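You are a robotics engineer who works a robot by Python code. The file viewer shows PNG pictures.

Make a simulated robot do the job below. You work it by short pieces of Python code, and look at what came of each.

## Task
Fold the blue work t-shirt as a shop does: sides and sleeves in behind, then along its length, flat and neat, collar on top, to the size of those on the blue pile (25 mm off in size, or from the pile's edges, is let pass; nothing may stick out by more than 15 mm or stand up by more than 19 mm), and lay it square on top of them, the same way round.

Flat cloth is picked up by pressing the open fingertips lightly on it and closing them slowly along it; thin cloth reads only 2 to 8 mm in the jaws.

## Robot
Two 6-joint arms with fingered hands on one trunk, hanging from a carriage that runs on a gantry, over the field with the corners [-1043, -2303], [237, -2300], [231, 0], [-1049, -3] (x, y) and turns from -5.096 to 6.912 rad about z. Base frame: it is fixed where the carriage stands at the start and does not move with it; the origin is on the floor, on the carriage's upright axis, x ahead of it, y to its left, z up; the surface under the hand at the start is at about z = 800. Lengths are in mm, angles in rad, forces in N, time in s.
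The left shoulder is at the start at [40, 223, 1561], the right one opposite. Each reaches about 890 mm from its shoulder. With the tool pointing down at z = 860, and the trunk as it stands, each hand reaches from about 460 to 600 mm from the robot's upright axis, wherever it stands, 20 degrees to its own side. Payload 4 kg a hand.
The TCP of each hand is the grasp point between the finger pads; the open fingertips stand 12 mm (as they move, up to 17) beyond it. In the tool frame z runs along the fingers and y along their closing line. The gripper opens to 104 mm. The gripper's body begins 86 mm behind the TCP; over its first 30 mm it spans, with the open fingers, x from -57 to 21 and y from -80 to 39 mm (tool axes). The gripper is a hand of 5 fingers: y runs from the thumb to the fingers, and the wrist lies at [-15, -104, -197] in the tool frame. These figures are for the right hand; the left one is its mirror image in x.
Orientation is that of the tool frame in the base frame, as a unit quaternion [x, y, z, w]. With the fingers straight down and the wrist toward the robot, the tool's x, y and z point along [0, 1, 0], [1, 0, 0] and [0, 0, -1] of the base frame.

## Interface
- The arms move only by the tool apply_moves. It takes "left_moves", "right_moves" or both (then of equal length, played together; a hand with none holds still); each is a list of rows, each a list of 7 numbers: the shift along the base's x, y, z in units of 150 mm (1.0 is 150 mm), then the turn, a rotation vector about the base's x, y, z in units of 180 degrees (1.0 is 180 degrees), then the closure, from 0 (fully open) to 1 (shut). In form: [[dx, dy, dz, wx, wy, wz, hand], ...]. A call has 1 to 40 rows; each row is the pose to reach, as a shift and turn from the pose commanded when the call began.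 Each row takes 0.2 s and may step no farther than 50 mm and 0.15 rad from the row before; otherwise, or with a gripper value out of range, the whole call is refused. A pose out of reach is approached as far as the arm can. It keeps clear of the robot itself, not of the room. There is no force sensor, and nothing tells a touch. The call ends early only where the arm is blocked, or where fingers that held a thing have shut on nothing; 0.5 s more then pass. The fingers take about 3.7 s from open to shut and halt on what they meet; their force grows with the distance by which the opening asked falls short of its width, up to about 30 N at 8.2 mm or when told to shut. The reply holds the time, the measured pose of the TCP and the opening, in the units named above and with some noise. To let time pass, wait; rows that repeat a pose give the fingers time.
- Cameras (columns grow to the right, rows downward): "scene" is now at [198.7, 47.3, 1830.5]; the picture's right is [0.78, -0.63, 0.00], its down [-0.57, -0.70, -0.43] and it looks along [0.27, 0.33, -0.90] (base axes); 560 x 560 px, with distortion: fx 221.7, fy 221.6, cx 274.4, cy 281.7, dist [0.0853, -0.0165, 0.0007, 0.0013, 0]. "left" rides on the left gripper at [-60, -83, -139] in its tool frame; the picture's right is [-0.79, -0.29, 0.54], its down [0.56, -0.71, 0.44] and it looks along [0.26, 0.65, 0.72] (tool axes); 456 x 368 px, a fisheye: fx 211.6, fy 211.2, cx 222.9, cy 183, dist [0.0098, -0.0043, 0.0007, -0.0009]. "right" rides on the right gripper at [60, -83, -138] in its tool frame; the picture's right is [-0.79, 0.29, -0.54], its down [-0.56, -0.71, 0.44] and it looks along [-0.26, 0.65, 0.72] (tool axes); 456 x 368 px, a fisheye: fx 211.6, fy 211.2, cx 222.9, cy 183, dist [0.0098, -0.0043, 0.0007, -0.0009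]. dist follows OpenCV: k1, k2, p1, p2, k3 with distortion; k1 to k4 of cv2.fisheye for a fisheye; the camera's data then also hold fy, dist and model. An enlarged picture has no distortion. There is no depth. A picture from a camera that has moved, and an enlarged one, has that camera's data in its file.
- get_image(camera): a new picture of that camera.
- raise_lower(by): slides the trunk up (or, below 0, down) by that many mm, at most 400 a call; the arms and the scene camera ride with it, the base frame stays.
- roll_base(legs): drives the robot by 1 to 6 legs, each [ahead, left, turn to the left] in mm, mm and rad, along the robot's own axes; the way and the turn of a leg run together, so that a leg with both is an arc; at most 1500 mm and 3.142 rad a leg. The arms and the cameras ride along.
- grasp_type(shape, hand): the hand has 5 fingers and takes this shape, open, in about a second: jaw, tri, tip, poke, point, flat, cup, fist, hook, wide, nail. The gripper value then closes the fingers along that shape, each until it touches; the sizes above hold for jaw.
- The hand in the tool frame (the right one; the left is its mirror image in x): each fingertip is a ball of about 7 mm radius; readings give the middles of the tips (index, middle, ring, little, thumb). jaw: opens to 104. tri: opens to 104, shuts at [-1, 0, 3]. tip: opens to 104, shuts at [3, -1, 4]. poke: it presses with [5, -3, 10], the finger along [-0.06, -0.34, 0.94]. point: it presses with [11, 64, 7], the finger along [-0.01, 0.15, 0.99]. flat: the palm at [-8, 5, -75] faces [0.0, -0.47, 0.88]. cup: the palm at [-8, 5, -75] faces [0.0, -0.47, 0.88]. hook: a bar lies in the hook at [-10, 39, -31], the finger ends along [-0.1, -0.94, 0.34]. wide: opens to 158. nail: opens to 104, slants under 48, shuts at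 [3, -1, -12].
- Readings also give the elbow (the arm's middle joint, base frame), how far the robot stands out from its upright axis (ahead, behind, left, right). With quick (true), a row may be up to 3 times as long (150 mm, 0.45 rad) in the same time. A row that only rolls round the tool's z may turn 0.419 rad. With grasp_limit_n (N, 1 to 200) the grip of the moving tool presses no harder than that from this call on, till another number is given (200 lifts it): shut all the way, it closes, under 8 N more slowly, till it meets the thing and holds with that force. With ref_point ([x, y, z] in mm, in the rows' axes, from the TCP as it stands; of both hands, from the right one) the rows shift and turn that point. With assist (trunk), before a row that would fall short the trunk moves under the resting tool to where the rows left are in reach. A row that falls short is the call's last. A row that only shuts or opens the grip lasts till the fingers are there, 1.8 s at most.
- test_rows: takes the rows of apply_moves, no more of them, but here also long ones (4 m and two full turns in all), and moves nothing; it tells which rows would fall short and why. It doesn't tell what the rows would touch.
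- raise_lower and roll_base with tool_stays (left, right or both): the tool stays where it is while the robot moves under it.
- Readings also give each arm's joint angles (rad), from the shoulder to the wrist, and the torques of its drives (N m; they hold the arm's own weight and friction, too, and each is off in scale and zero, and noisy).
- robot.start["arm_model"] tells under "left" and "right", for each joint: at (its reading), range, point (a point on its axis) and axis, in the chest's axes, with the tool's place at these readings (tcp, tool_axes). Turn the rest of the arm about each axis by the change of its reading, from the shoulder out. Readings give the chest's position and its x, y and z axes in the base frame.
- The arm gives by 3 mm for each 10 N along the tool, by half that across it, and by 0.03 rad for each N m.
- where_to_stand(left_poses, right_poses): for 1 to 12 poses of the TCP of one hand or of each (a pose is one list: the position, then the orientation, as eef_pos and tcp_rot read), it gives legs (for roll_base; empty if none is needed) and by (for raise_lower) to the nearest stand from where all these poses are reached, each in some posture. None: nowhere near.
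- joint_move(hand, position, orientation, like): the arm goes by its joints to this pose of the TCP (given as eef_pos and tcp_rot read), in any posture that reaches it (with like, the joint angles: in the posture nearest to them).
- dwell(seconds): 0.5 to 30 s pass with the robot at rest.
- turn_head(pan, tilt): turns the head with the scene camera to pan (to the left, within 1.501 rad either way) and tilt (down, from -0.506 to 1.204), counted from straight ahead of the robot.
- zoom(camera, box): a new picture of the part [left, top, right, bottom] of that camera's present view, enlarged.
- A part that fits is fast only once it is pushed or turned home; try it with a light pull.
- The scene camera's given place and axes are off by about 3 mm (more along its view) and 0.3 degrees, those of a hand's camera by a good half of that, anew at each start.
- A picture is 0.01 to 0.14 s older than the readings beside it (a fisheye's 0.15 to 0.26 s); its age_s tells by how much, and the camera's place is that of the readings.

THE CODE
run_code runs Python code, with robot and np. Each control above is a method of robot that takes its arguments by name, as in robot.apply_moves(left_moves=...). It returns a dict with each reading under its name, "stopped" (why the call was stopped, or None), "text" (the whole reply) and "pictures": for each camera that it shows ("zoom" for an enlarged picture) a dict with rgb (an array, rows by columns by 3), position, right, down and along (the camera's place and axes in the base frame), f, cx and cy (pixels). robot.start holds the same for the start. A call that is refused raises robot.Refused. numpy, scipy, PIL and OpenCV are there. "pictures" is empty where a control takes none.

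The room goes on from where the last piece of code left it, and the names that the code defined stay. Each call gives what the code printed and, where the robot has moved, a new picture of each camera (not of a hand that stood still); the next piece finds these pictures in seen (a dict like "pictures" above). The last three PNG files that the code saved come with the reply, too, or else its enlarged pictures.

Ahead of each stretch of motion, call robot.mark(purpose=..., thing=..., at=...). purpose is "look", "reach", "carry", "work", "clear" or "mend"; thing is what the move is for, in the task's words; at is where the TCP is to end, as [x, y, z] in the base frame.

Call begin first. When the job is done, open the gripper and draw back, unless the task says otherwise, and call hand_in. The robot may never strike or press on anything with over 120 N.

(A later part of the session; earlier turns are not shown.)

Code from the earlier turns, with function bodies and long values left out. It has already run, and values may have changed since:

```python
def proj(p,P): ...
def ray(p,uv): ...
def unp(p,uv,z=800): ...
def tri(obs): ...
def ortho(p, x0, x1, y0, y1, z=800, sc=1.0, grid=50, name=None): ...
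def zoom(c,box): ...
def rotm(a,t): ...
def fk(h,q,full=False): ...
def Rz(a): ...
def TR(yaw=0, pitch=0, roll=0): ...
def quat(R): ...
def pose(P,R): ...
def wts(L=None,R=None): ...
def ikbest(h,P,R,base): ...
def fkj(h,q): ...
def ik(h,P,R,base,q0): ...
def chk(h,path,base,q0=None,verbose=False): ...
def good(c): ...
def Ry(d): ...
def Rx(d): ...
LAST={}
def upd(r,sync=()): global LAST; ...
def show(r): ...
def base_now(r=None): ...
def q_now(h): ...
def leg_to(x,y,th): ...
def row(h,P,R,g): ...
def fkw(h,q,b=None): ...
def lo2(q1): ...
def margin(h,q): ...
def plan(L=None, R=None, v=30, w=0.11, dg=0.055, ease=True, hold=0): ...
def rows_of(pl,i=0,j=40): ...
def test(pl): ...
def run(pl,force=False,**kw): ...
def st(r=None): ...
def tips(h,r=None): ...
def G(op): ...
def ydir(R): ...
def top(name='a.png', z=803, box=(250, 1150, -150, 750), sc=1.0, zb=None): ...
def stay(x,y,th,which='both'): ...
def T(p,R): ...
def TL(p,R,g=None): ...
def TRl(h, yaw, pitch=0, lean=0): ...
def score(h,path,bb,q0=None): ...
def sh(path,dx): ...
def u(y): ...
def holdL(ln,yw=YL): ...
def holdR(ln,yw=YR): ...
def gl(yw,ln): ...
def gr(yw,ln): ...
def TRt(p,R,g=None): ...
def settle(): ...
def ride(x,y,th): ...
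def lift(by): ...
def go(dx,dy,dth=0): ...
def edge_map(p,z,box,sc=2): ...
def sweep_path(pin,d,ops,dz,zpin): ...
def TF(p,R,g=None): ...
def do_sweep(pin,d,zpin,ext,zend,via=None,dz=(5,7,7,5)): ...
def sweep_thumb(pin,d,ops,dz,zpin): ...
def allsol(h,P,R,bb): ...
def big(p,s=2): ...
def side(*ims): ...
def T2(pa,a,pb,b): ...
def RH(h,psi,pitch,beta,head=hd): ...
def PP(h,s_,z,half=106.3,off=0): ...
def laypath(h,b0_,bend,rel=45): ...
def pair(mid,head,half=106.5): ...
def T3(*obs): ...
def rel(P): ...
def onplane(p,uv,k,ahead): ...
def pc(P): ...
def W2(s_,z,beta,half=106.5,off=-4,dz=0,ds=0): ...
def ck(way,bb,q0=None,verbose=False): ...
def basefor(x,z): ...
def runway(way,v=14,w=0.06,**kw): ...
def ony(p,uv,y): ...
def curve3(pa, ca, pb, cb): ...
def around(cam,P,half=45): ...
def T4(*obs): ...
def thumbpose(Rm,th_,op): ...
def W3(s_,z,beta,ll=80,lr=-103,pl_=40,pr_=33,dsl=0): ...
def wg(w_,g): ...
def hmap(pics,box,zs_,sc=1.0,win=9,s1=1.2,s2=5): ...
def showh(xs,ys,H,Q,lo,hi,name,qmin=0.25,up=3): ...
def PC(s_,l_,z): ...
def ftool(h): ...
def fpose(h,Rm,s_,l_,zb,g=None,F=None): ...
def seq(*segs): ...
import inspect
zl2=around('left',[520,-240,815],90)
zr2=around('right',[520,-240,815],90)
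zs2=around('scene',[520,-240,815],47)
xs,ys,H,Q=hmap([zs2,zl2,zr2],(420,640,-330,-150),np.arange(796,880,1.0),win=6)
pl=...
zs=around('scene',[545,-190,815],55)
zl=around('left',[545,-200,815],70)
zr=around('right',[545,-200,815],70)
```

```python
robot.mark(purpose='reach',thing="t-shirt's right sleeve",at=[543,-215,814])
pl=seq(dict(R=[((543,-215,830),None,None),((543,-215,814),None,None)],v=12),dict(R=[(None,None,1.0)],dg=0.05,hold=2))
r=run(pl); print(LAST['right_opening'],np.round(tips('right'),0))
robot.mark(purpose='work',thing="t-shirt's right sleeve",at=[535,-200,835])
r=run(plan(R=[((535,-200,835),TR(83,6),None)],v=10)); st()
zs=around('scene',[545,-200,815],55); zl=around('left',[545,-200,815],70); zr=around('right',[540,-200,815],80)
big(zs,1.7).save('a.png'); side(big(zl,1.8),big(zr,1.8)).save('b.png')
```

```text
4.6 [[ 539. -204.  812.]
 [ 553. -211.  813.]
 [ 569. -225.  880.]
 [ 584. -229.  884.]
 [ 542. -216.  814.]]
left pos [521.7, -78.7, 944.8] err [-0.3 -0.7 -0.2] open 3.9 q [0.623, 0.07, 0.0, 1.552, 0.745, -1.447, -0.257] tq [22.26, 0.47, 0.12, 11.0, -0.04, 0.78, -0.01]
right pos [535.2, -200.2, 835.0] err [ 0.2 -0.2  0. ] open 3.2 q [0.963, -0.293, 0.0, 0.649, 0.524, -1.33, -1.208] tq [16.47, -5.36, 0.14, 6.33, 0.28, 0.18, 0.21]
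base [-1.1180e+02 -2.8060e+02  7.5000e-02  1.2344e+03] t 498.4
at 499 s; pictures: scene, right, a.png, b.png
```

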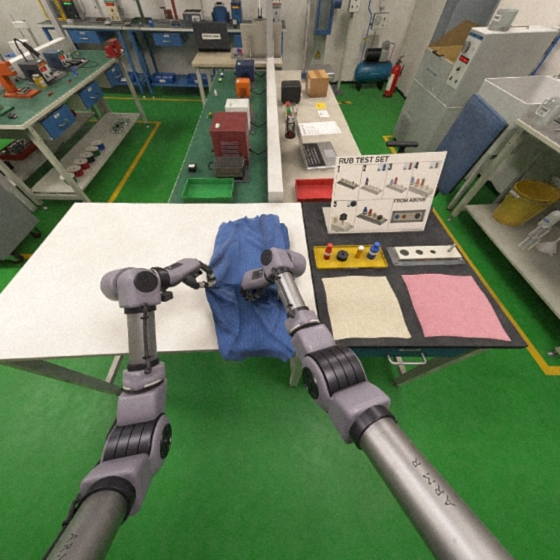

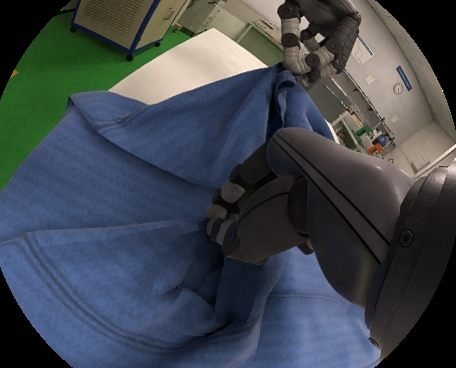

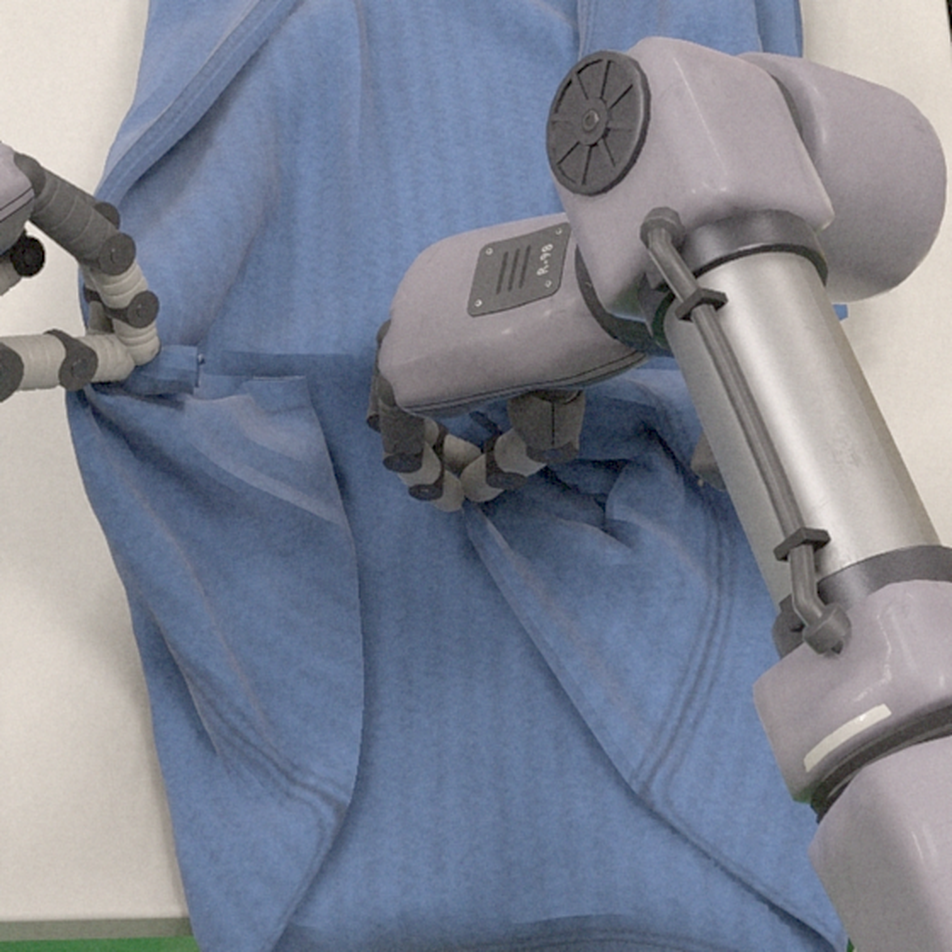

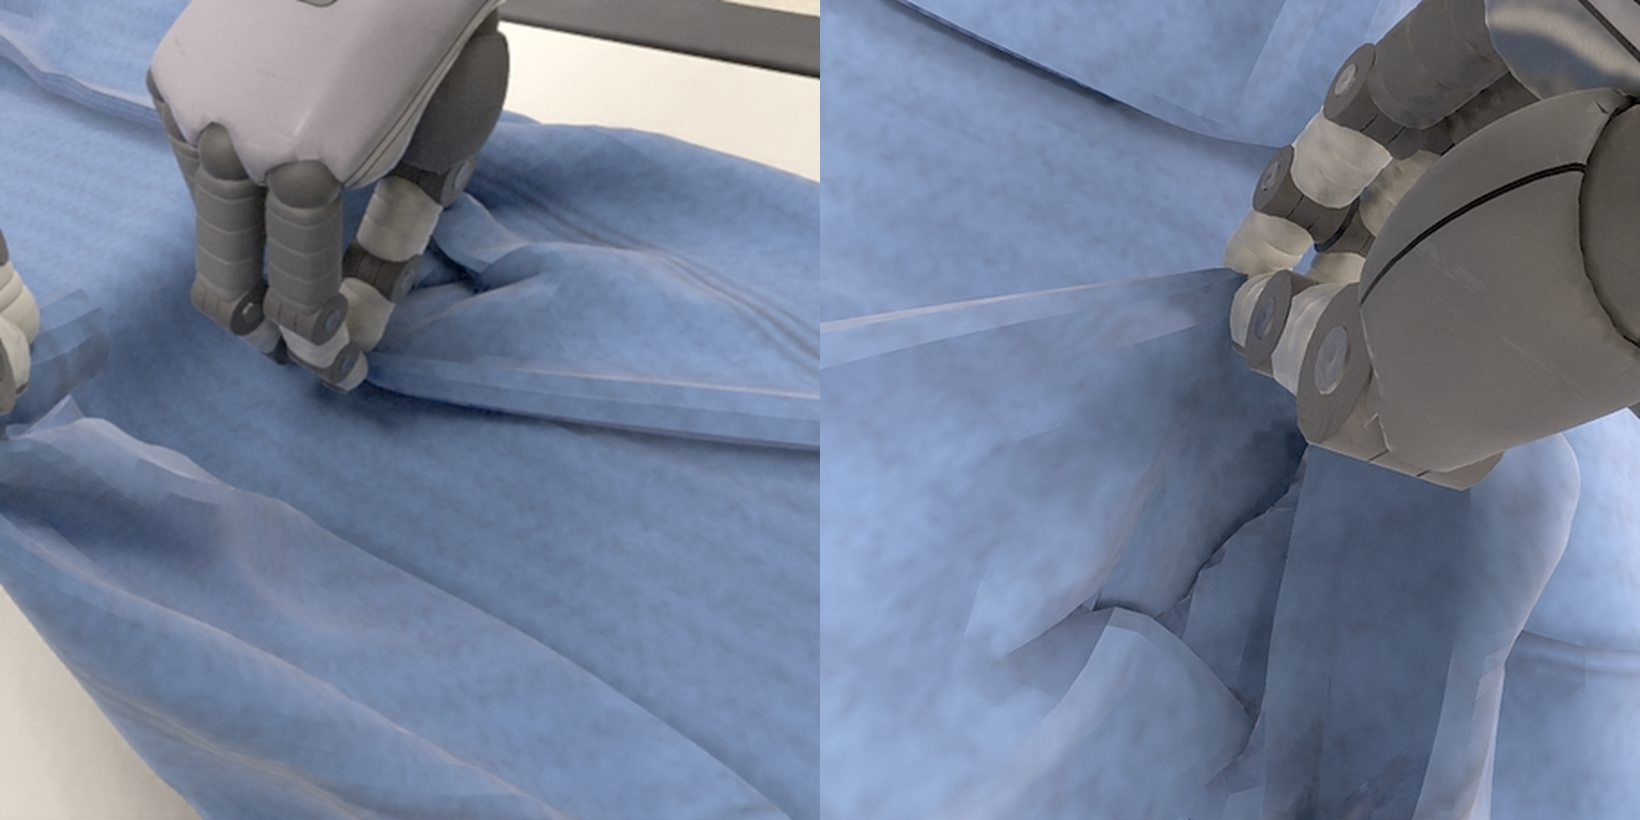

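```python
pl=plan(L=[((512,-45,938),None,None),((508,-35,932),None,None)],R=[((522,-182,842),TR(86,15),None),((505,-162,832),TR(89,24),None)],v=8,w=0.06)
print(test(pl)); r=run(pl); st()
zs=around('scene',[545,-200,815],60); zl=around('left',[545,-200,815],80); zr=around('right',[540,-200,815],90)
big(zs,1.7).save('a.png'); side(big(zl,1.8),big(zr,1.8)).save('b.png')
```

```text
['every row is in reach']
left pos [508.3, -35.5, 931.8] err [ 0.3 -0.5 -0.2] open 3.9 q [0.583, 0.188, 0.0, 1.56, 0.867, -1.422, -0.276] tq [21.87, 1.78, 0.16, 11.02, -0.09, 0.71, 0.0]
right pos [505.0, -162.0, 832.3] err [0.  0.  0.3] open 2.8 q [0.852, -0.257, 0.0, 0.754, 0.869, -1.354, -1.386] tq [15.64, -5.98, 0.1, 6.57, 0.49, 0.15, 0.28]
base [-1.1170e+02 -2.8060e+02  7.5000e-02  1.2344e+03] t 501.2
at 501 s; pictures: scene, right, left, a.png, b.png
```

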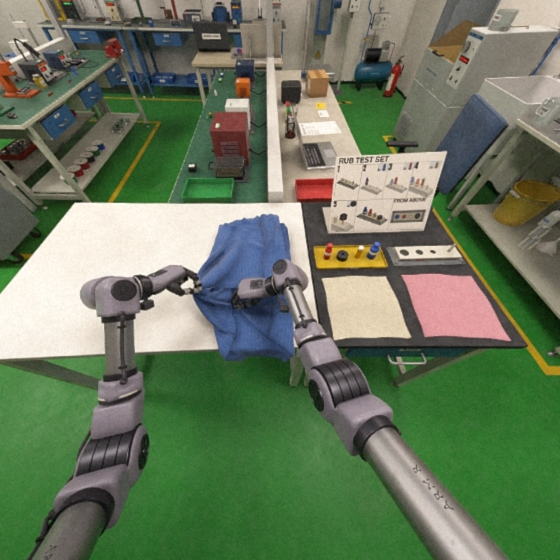

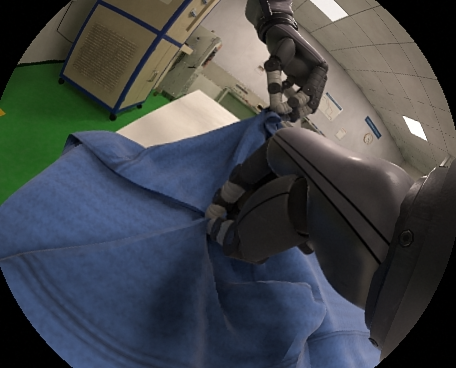

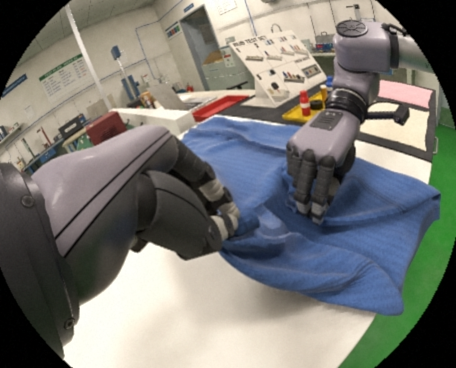

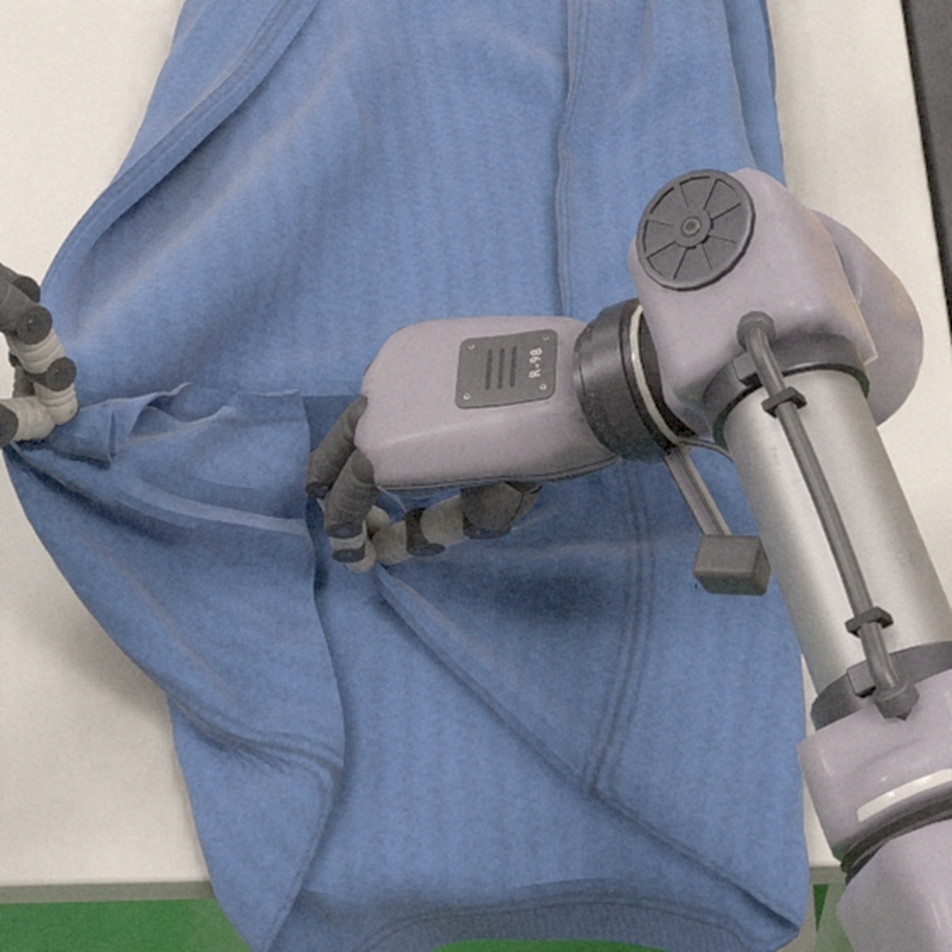

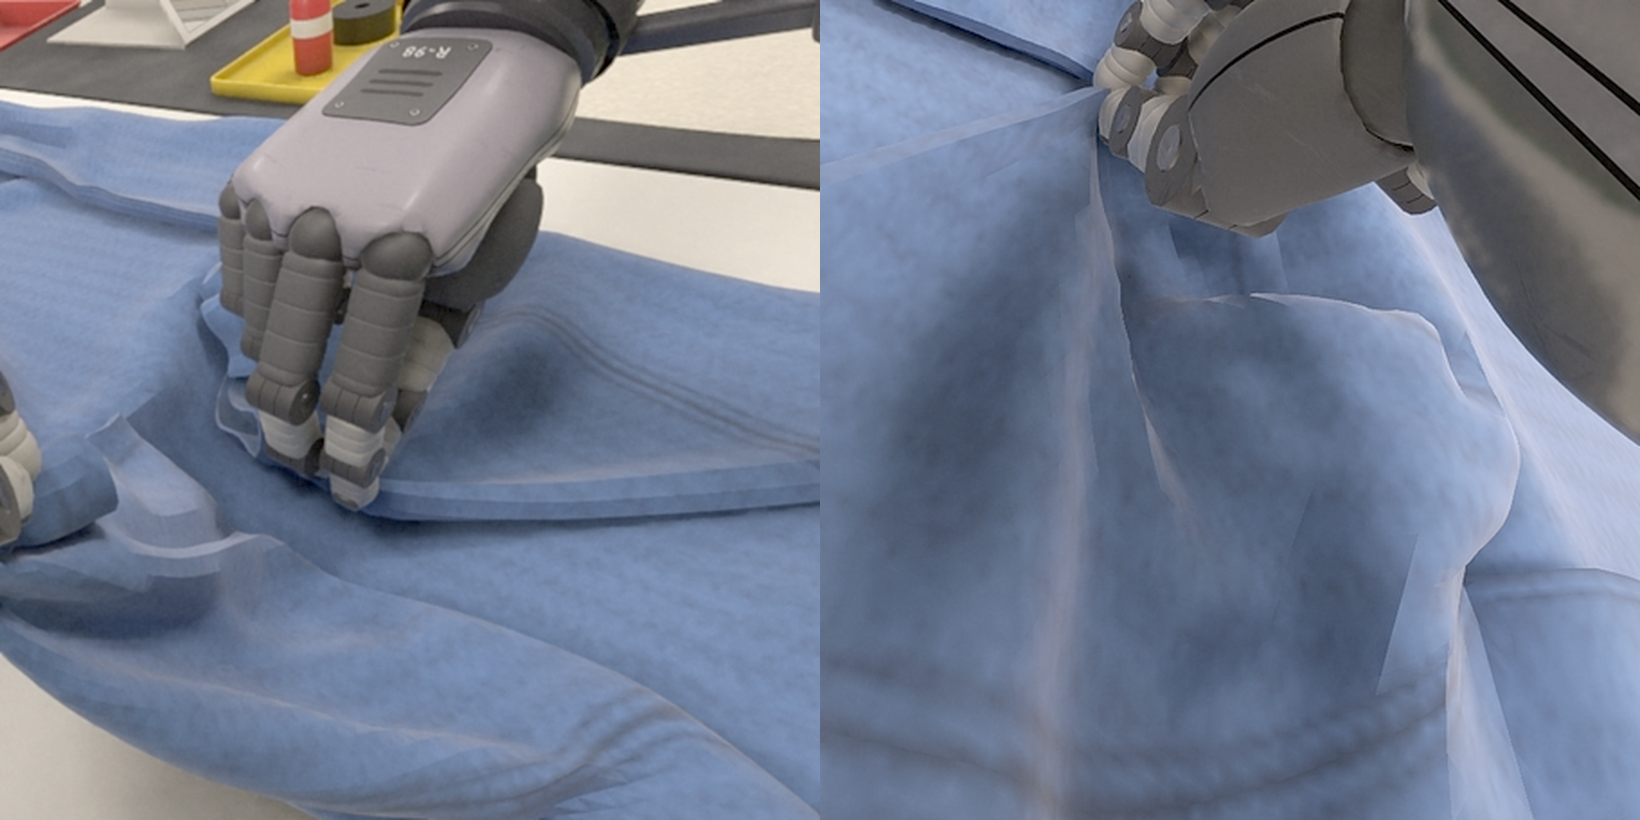

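```python
Rm=TR(89,20)
robot.mark(purpose='work',thing="t-shirt's right sleeve",at=[498,-160,819])
r=run(plan(R=[((498,-160,819),Rm,None)],v=8))
robot.mark(purpose='clear',thing="t-shirt's right sleeve",at=[500,-215,905])
pl=seq(dict(R=[((498,-155,823),Rm,G(24))],dg=0.06,hold=1),dict(R=[((498,-158,850),None,G(28)),((500,-215,915),TR(85,25),G(40))],v=18))
print(test(pl)); r=run(pl); st()
zs=around('scene',[545,-200,815],60); zl=around('left',[555,-200,815],80); zr=around('right',[550,-190,815],90)
big(zs,1.7).save('a.png'); side(big(zl,1.8),big(zr,1.8)).save('b.png')
```

```text
['every row is in reach']
left pos [508.3, -35.3, 931.9] err [ 0.3 -0.3 -0.1] open 3.9 q [0.583, 0.188, 0.0, 1.56, 0.867, -1.422, -0.276] tq [21.28, 1.79, -0.03, 11.09, -0.05, 0.78, 0.01]
right pos [499.8, -215.2, 915.2] err [-0.2 -0.2  0.2] open 38.4 q [0.717, -0.204, 0.0, 1.269, 0.867, -1.583, -1.094] tq [15.52, -4.2, -0.73, 5.63, 0.77, 0.61, 0.14]
base [-1.1170e+02 -2.8050e+02  7.5000e-02  1.2344e+03] t 505.9
at 506 s; pictures: scene, right, a.png, b.png
```

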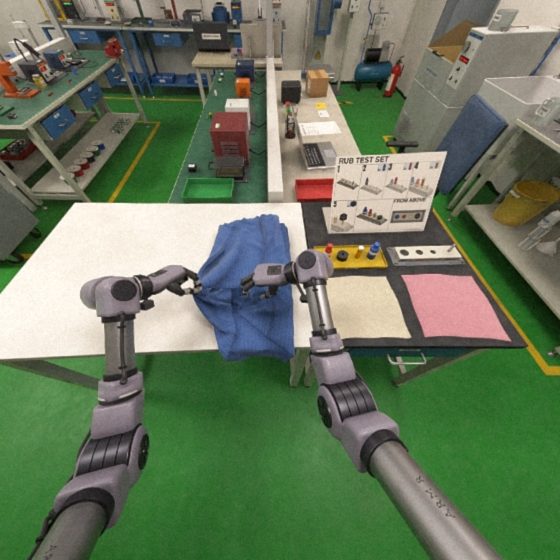

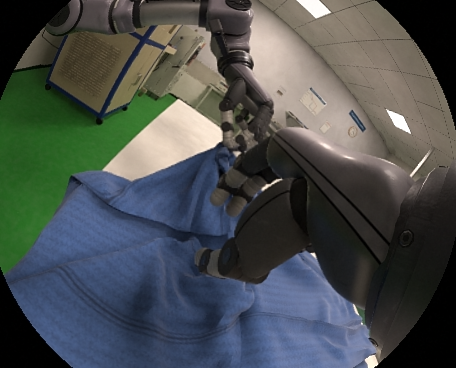

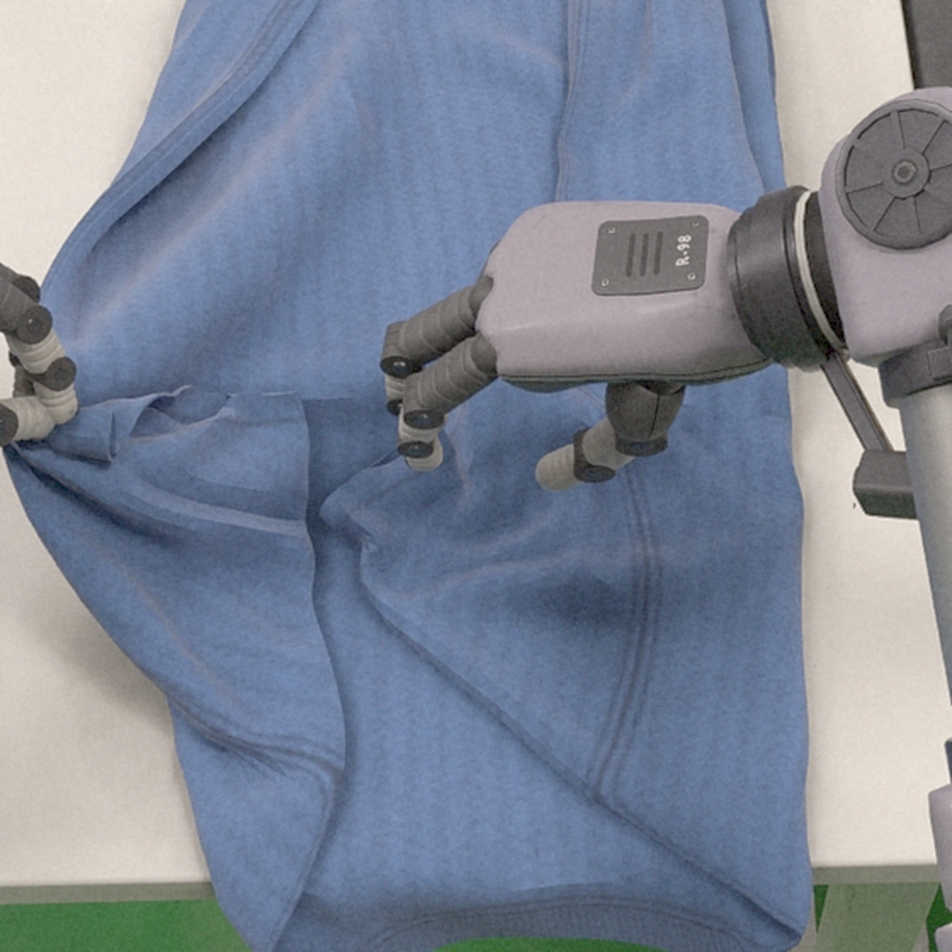

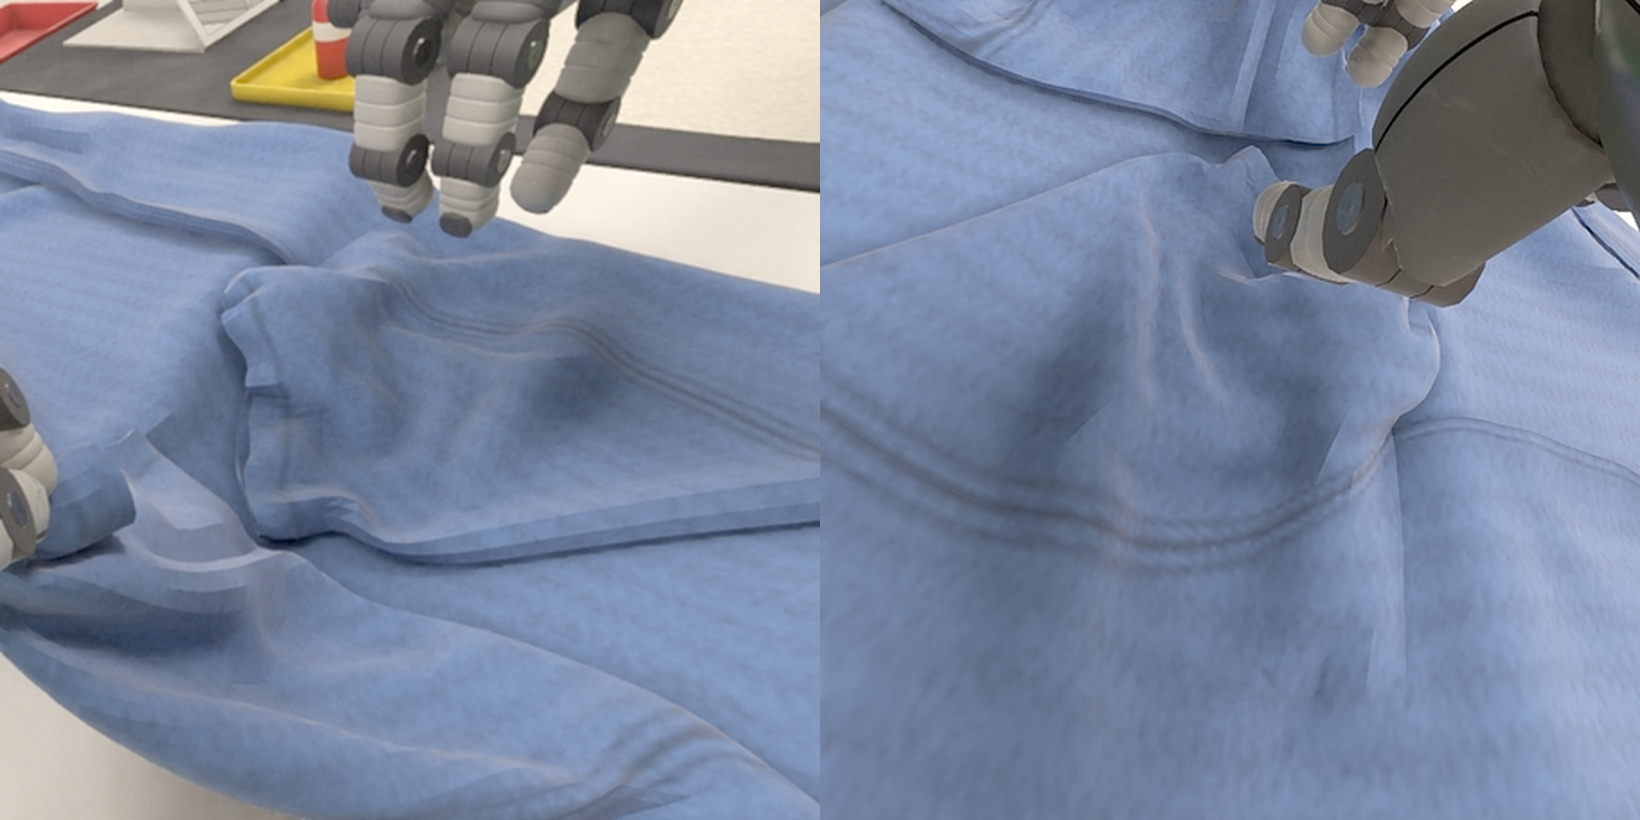

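```python
C0=[550,-120,835]
zs=around('scene',C0,40); zl=around('left',C0,70); zr=around('right',C0,60)
big(zs,1.7).save('a.png'); big(zl,2).save('b.png'); big(zr,2).save('c.png')
```

```text
at 506 s; pictures: a.png, b.png, c.png
```

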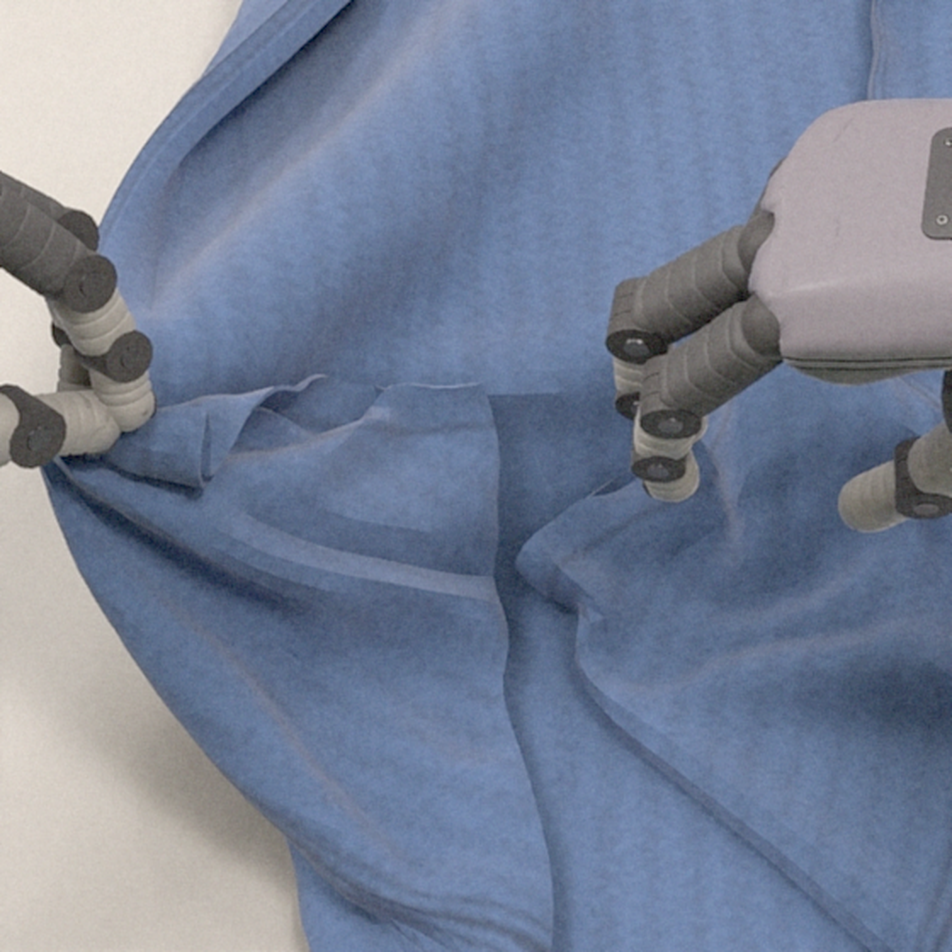

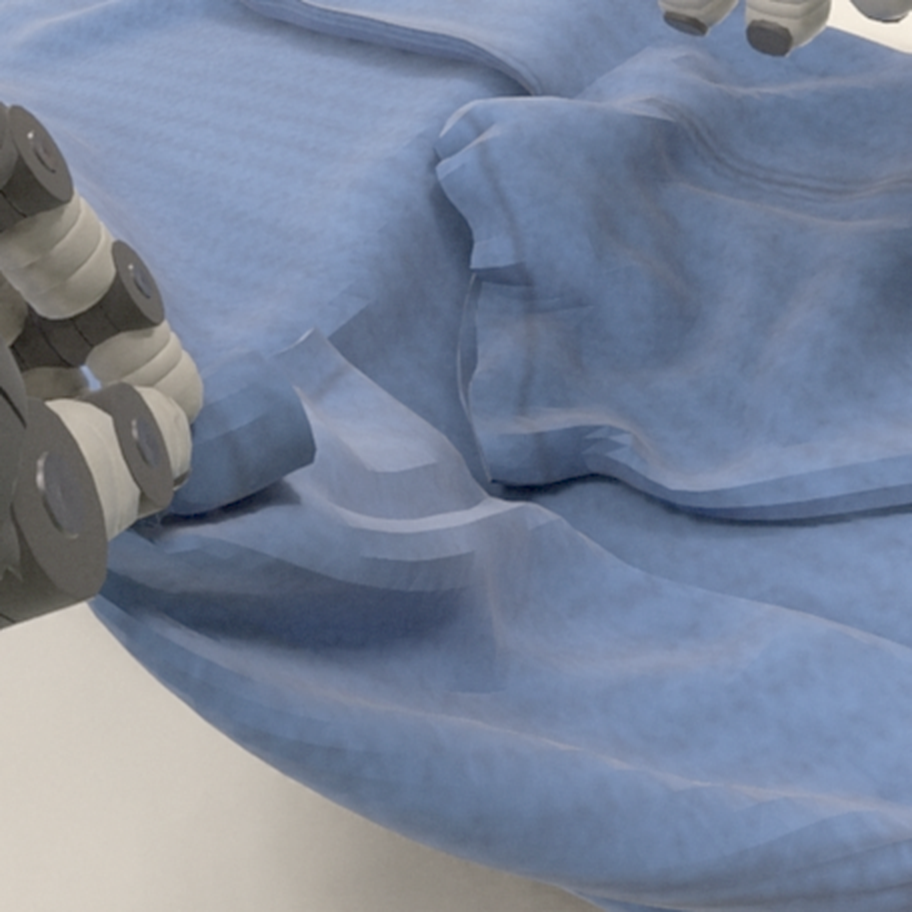

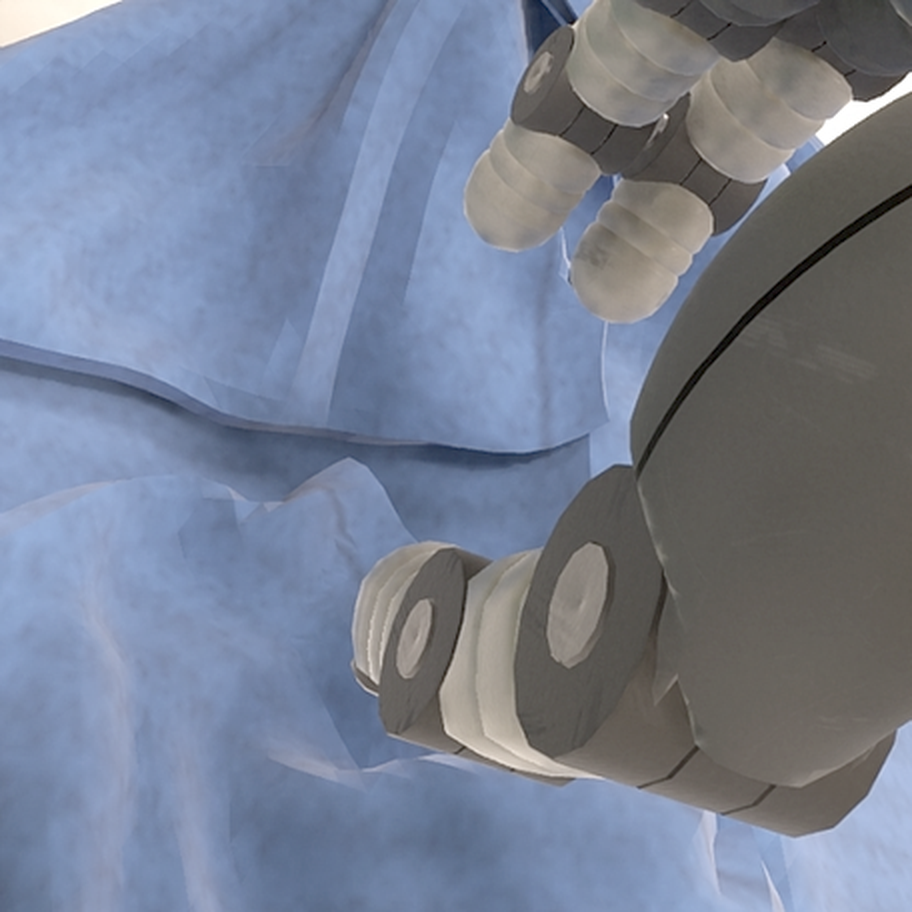

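```python
print('left top corner',T4((zs,(483,384),1.7),(zl,(312,329),2),(zr,(608,420),2)))
print('ridge end',T4((zs,(496,590),1.7),(zl,(525,503),2),(zr,(310,425),2)))
print('right corner',T4((zs,(516,560),1.7),(zl,(490,483),2),(zr,(350,458),2)))
print('right lower corner',np.round(unp(zl,np.array((440,150))/2,850)))
zl2=around('left',[520,-190,815],100); zr2=around('right',[520,-190,815],110); zs2=around('scene',[520,-190,815],55)
xs,ys,H,Q=hmap([zs2,zl2,zr2],(420,640,-370,-70),np.arange(796,890,1.0),win=6)
showh(xs,ys,H,Q,800,870,'a.png',up=4)
xs,ys,H,Q=hmap([zs,zl,zr],(480,620,-180,-60),np.arange(796,900,1.0),win=4,sc=2,s1=0.8,s2=3)
showh(xs,ys,H,Q,800,870,'b.png',up=3)
```

```text
left top corner (array([ 573.6, -120.4,  851.1]), np.float64(1.1))
ridge end (array([ 519.6, -125.7,  818.6]), np.float64(5.1))
right corner (array([ 531. , -128.3,  816.4]), np.float64(3.8))
right lower corner [ 595. -198.  850.]
at 506 s; pictures: a.png, b.png
```

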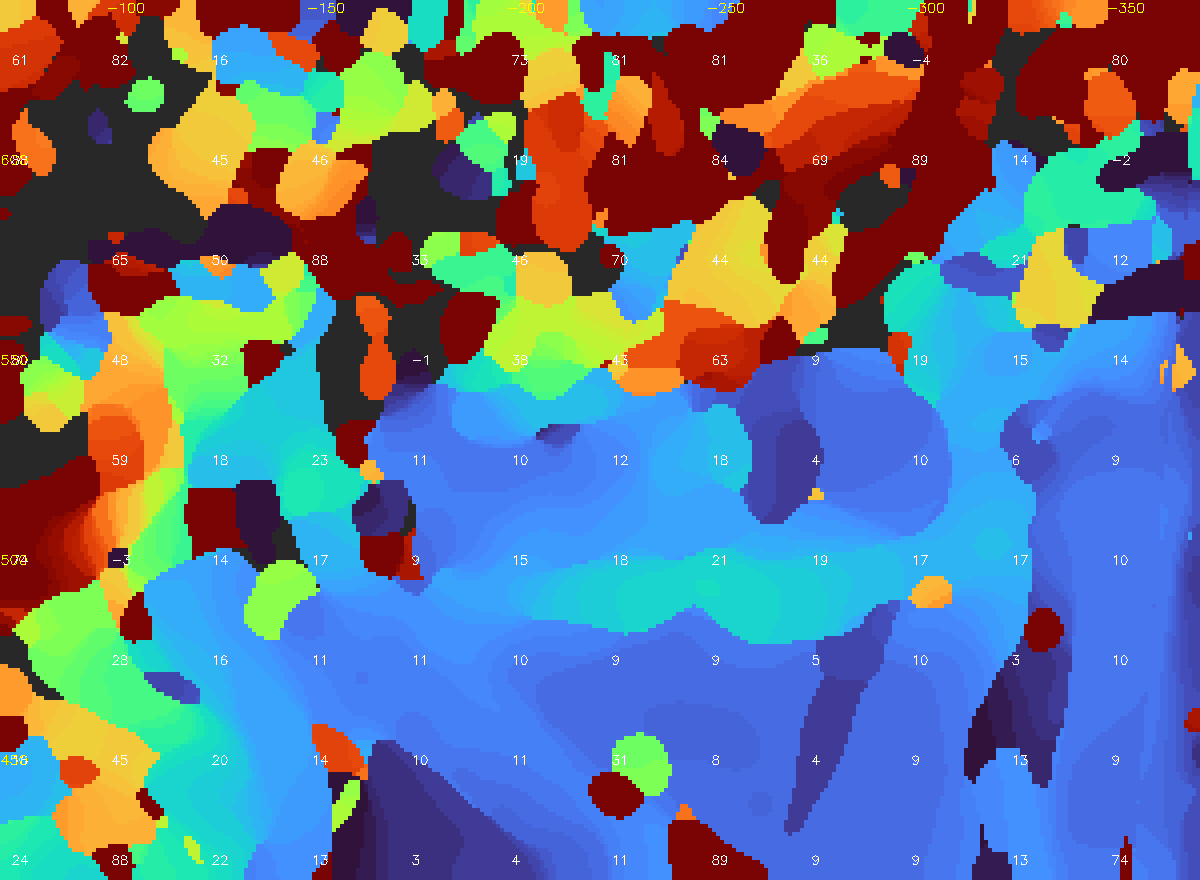

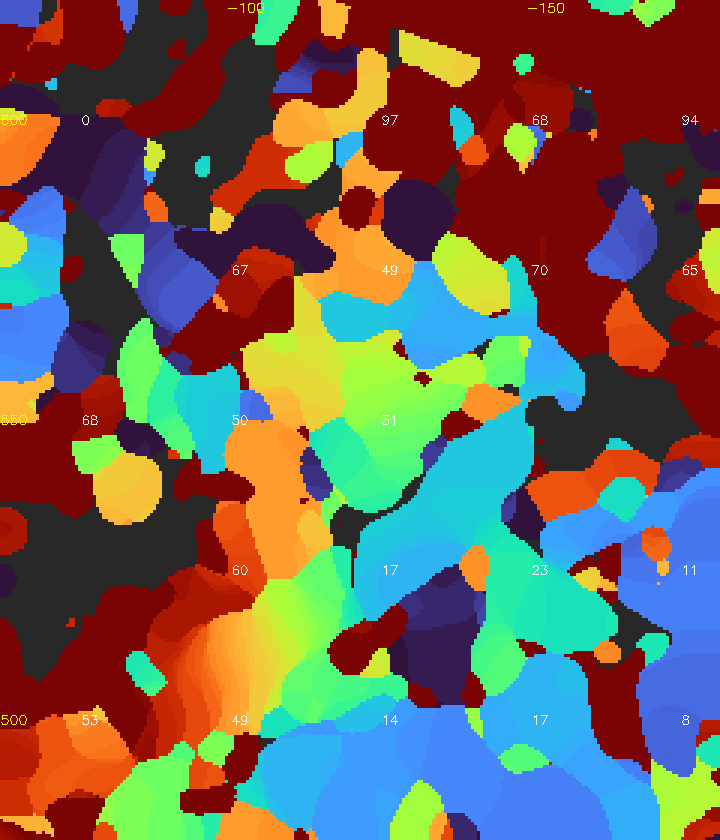

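```python
robot.mark(purpose='reach',thing="t-shirt's left sleeve",at=[585,-165,865])
pl=plan(L=[((515,-75,968),None,None),((528,-118,978),TRl('left',-35,22,20),None)],R=[((540,-245,925),TRl('right',65,18,12),G(52)),((575,-245,915),TRl('right',48,10,25),G(62))],v=14,w=0.09)
print(test(pl)); r=run(pl); st()
C0=[560,-150,880]
zs=around('scene',C0,50); zl=around('left',[570,-160,860],70); zr=around('right',C0,90)
big(zs,1.7).save('a.png'); big(zl,2).save('b.png'); big(zr,2).save('c.png')
```

```text
['every row is in reach']
left pos [527.9, -118.4, 978.3] err [-0.1 -0.4  0.3] open 3.0 q [0.682, 0.044, 0.0, 1.518, 0.888, -1.468, -0.387] tq [22.52, 0.04, 0.0, 11.26, 0.26, 0.79, 0.04]
right pos [575.5, -245.1, 915.1] err [ 0.5 -0.1  0.1] open 60.7 q [0.977, -0.15, 0.0, 0.822, 0.723, -1.36, -0.539] tq [17.67, -2.74, -0.19, 7.02, 0.19, 0.46, 0.16]
base [-1.1160e+02 -2.8050e+02  7.5000e-02  1.2344e+03] t 508.5
at 509 s; pictures: scene, right, left, a.png, b.png, c.png
```

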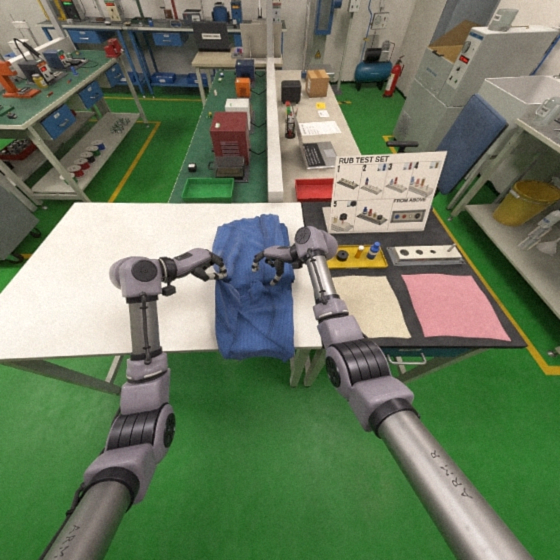

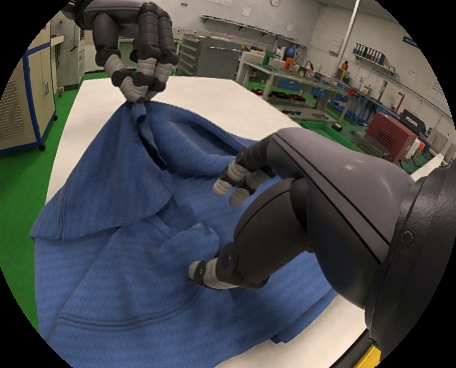

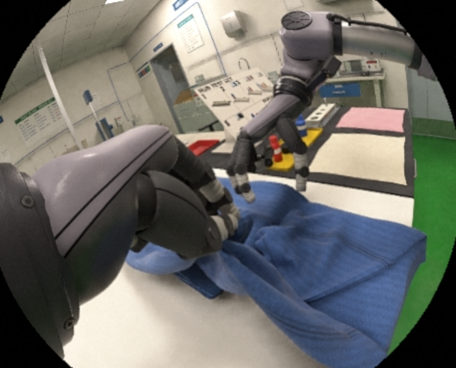

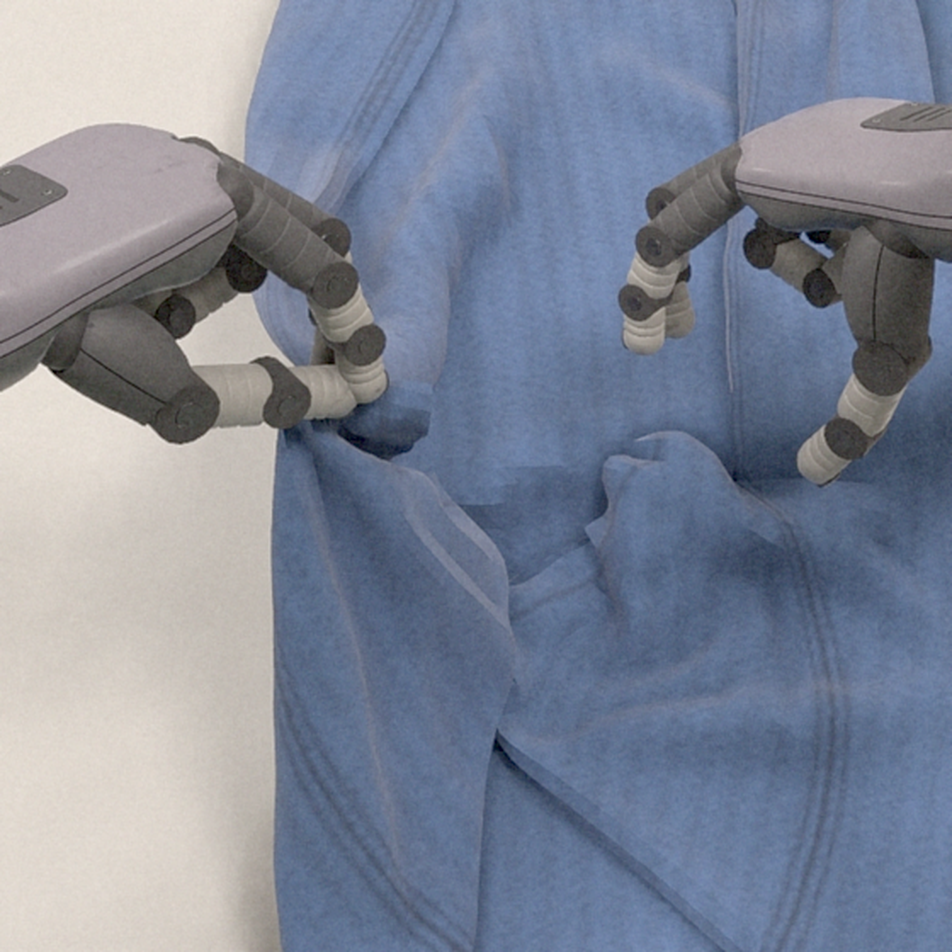

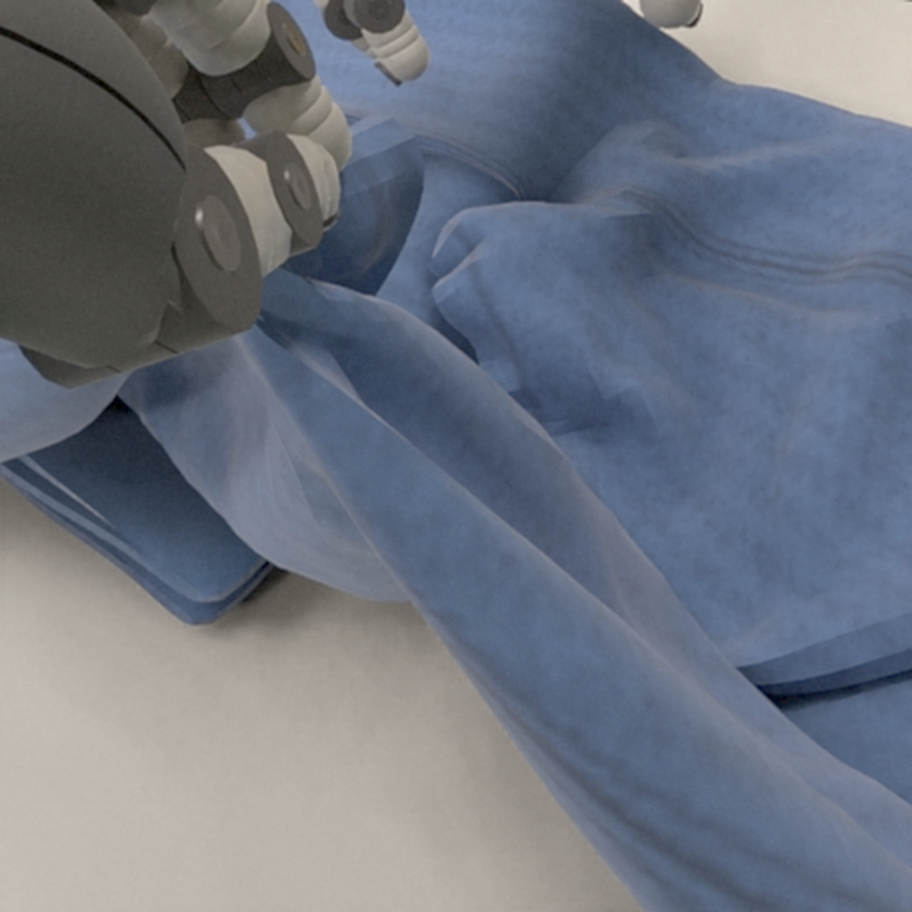

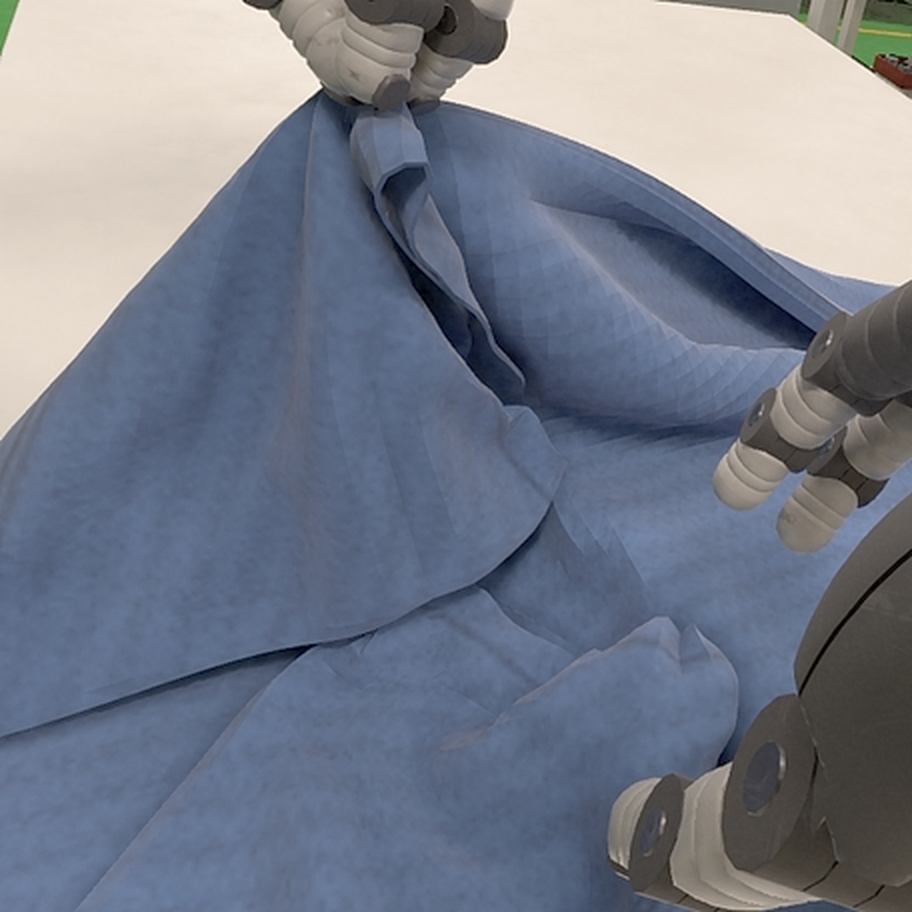

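```python
def epi(p1,uv1,s1,p2,s2,zz):
    for z in zz:
        P=unp(p1,np.array(uv1)/s1,z); print(z,np.round(P),np.round(proj(p2,P)*s2))
print('corner');epi(zr,(567,460),2,zs,1.7,range(835,885,8))
print('edge a');epi(zr,(530,538),2,zs,1.7,range(825,875,8))
print('edge b');epi(zr,(470,587),2,zs,1.7,range(815,865,8))
print('cuff');epi(zr,(505,405),2,zs,1.7,range(845,905,8))
zs3=around('scene',[570,-135,860],25); big(zs3,1.7).save('a.png')
zr3=around('right',[570,-135,860],40); big(zr3,2).save('b.png')
```

```text
corner
835 [ 588. -106.  835.] [388. 491.]
843 [ 585. -115.  843.] [406. 486.]
851 [ 582. -123.  851.] [423. 480.]
859 [ 579. -131.  859.] [441. 474.]
867 [ 576. -140.  867.] [460. 468.]
875 [ 573. -148.  875.] [478. 462.]
883 [ 569. -156.  883.] [498. 456.]
edge a
825 [ 567. -132.  825.] [454. 548.]
833 [ 565. -139.  833.] [469. 541.]
841 [ 563. -146.  841.] [484. 535.]
849 [ 561. -153.  849.] [500. 527.]
857 [ 559. -160.  857.] [515. 520.]
865 [ 556. -167.  865.] [531. 513.]
873 [ 554. -174.  873.] [548. 505.]
edge b
815 [ 545. -140.  815.] [474. 611.]
823 [ 544. -146.  823.] [487. 603.]
831 [ 542. -153.  831.] [501. 594.]
839 [ 541. -159.  839.] [516. 586.]
847 [ 540. -166.  847.] [530. 577.]
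855 [ 538. -172.  855.] [545. 568.]
863 [ 537. -179.  863.] [560. 559.]
cuff
845 [571. -82. 845.] [315. 515.]
853 [568. -92. 853.] [336. 508.]
861 [ 566. -101.  861.] [357. 501.]
869 [ 563. -111.  869.] [379. 494.]
877 [ 561. -121.  877.] [401. 487.]
885 [ 558. -131.  885.] [423. 480.]
893 [ 556. -140.  893.] [446. 473.]
901 [ 553. -150.  901.] [470. 465.]
at 509 s; pictures: a.png, b.png
```

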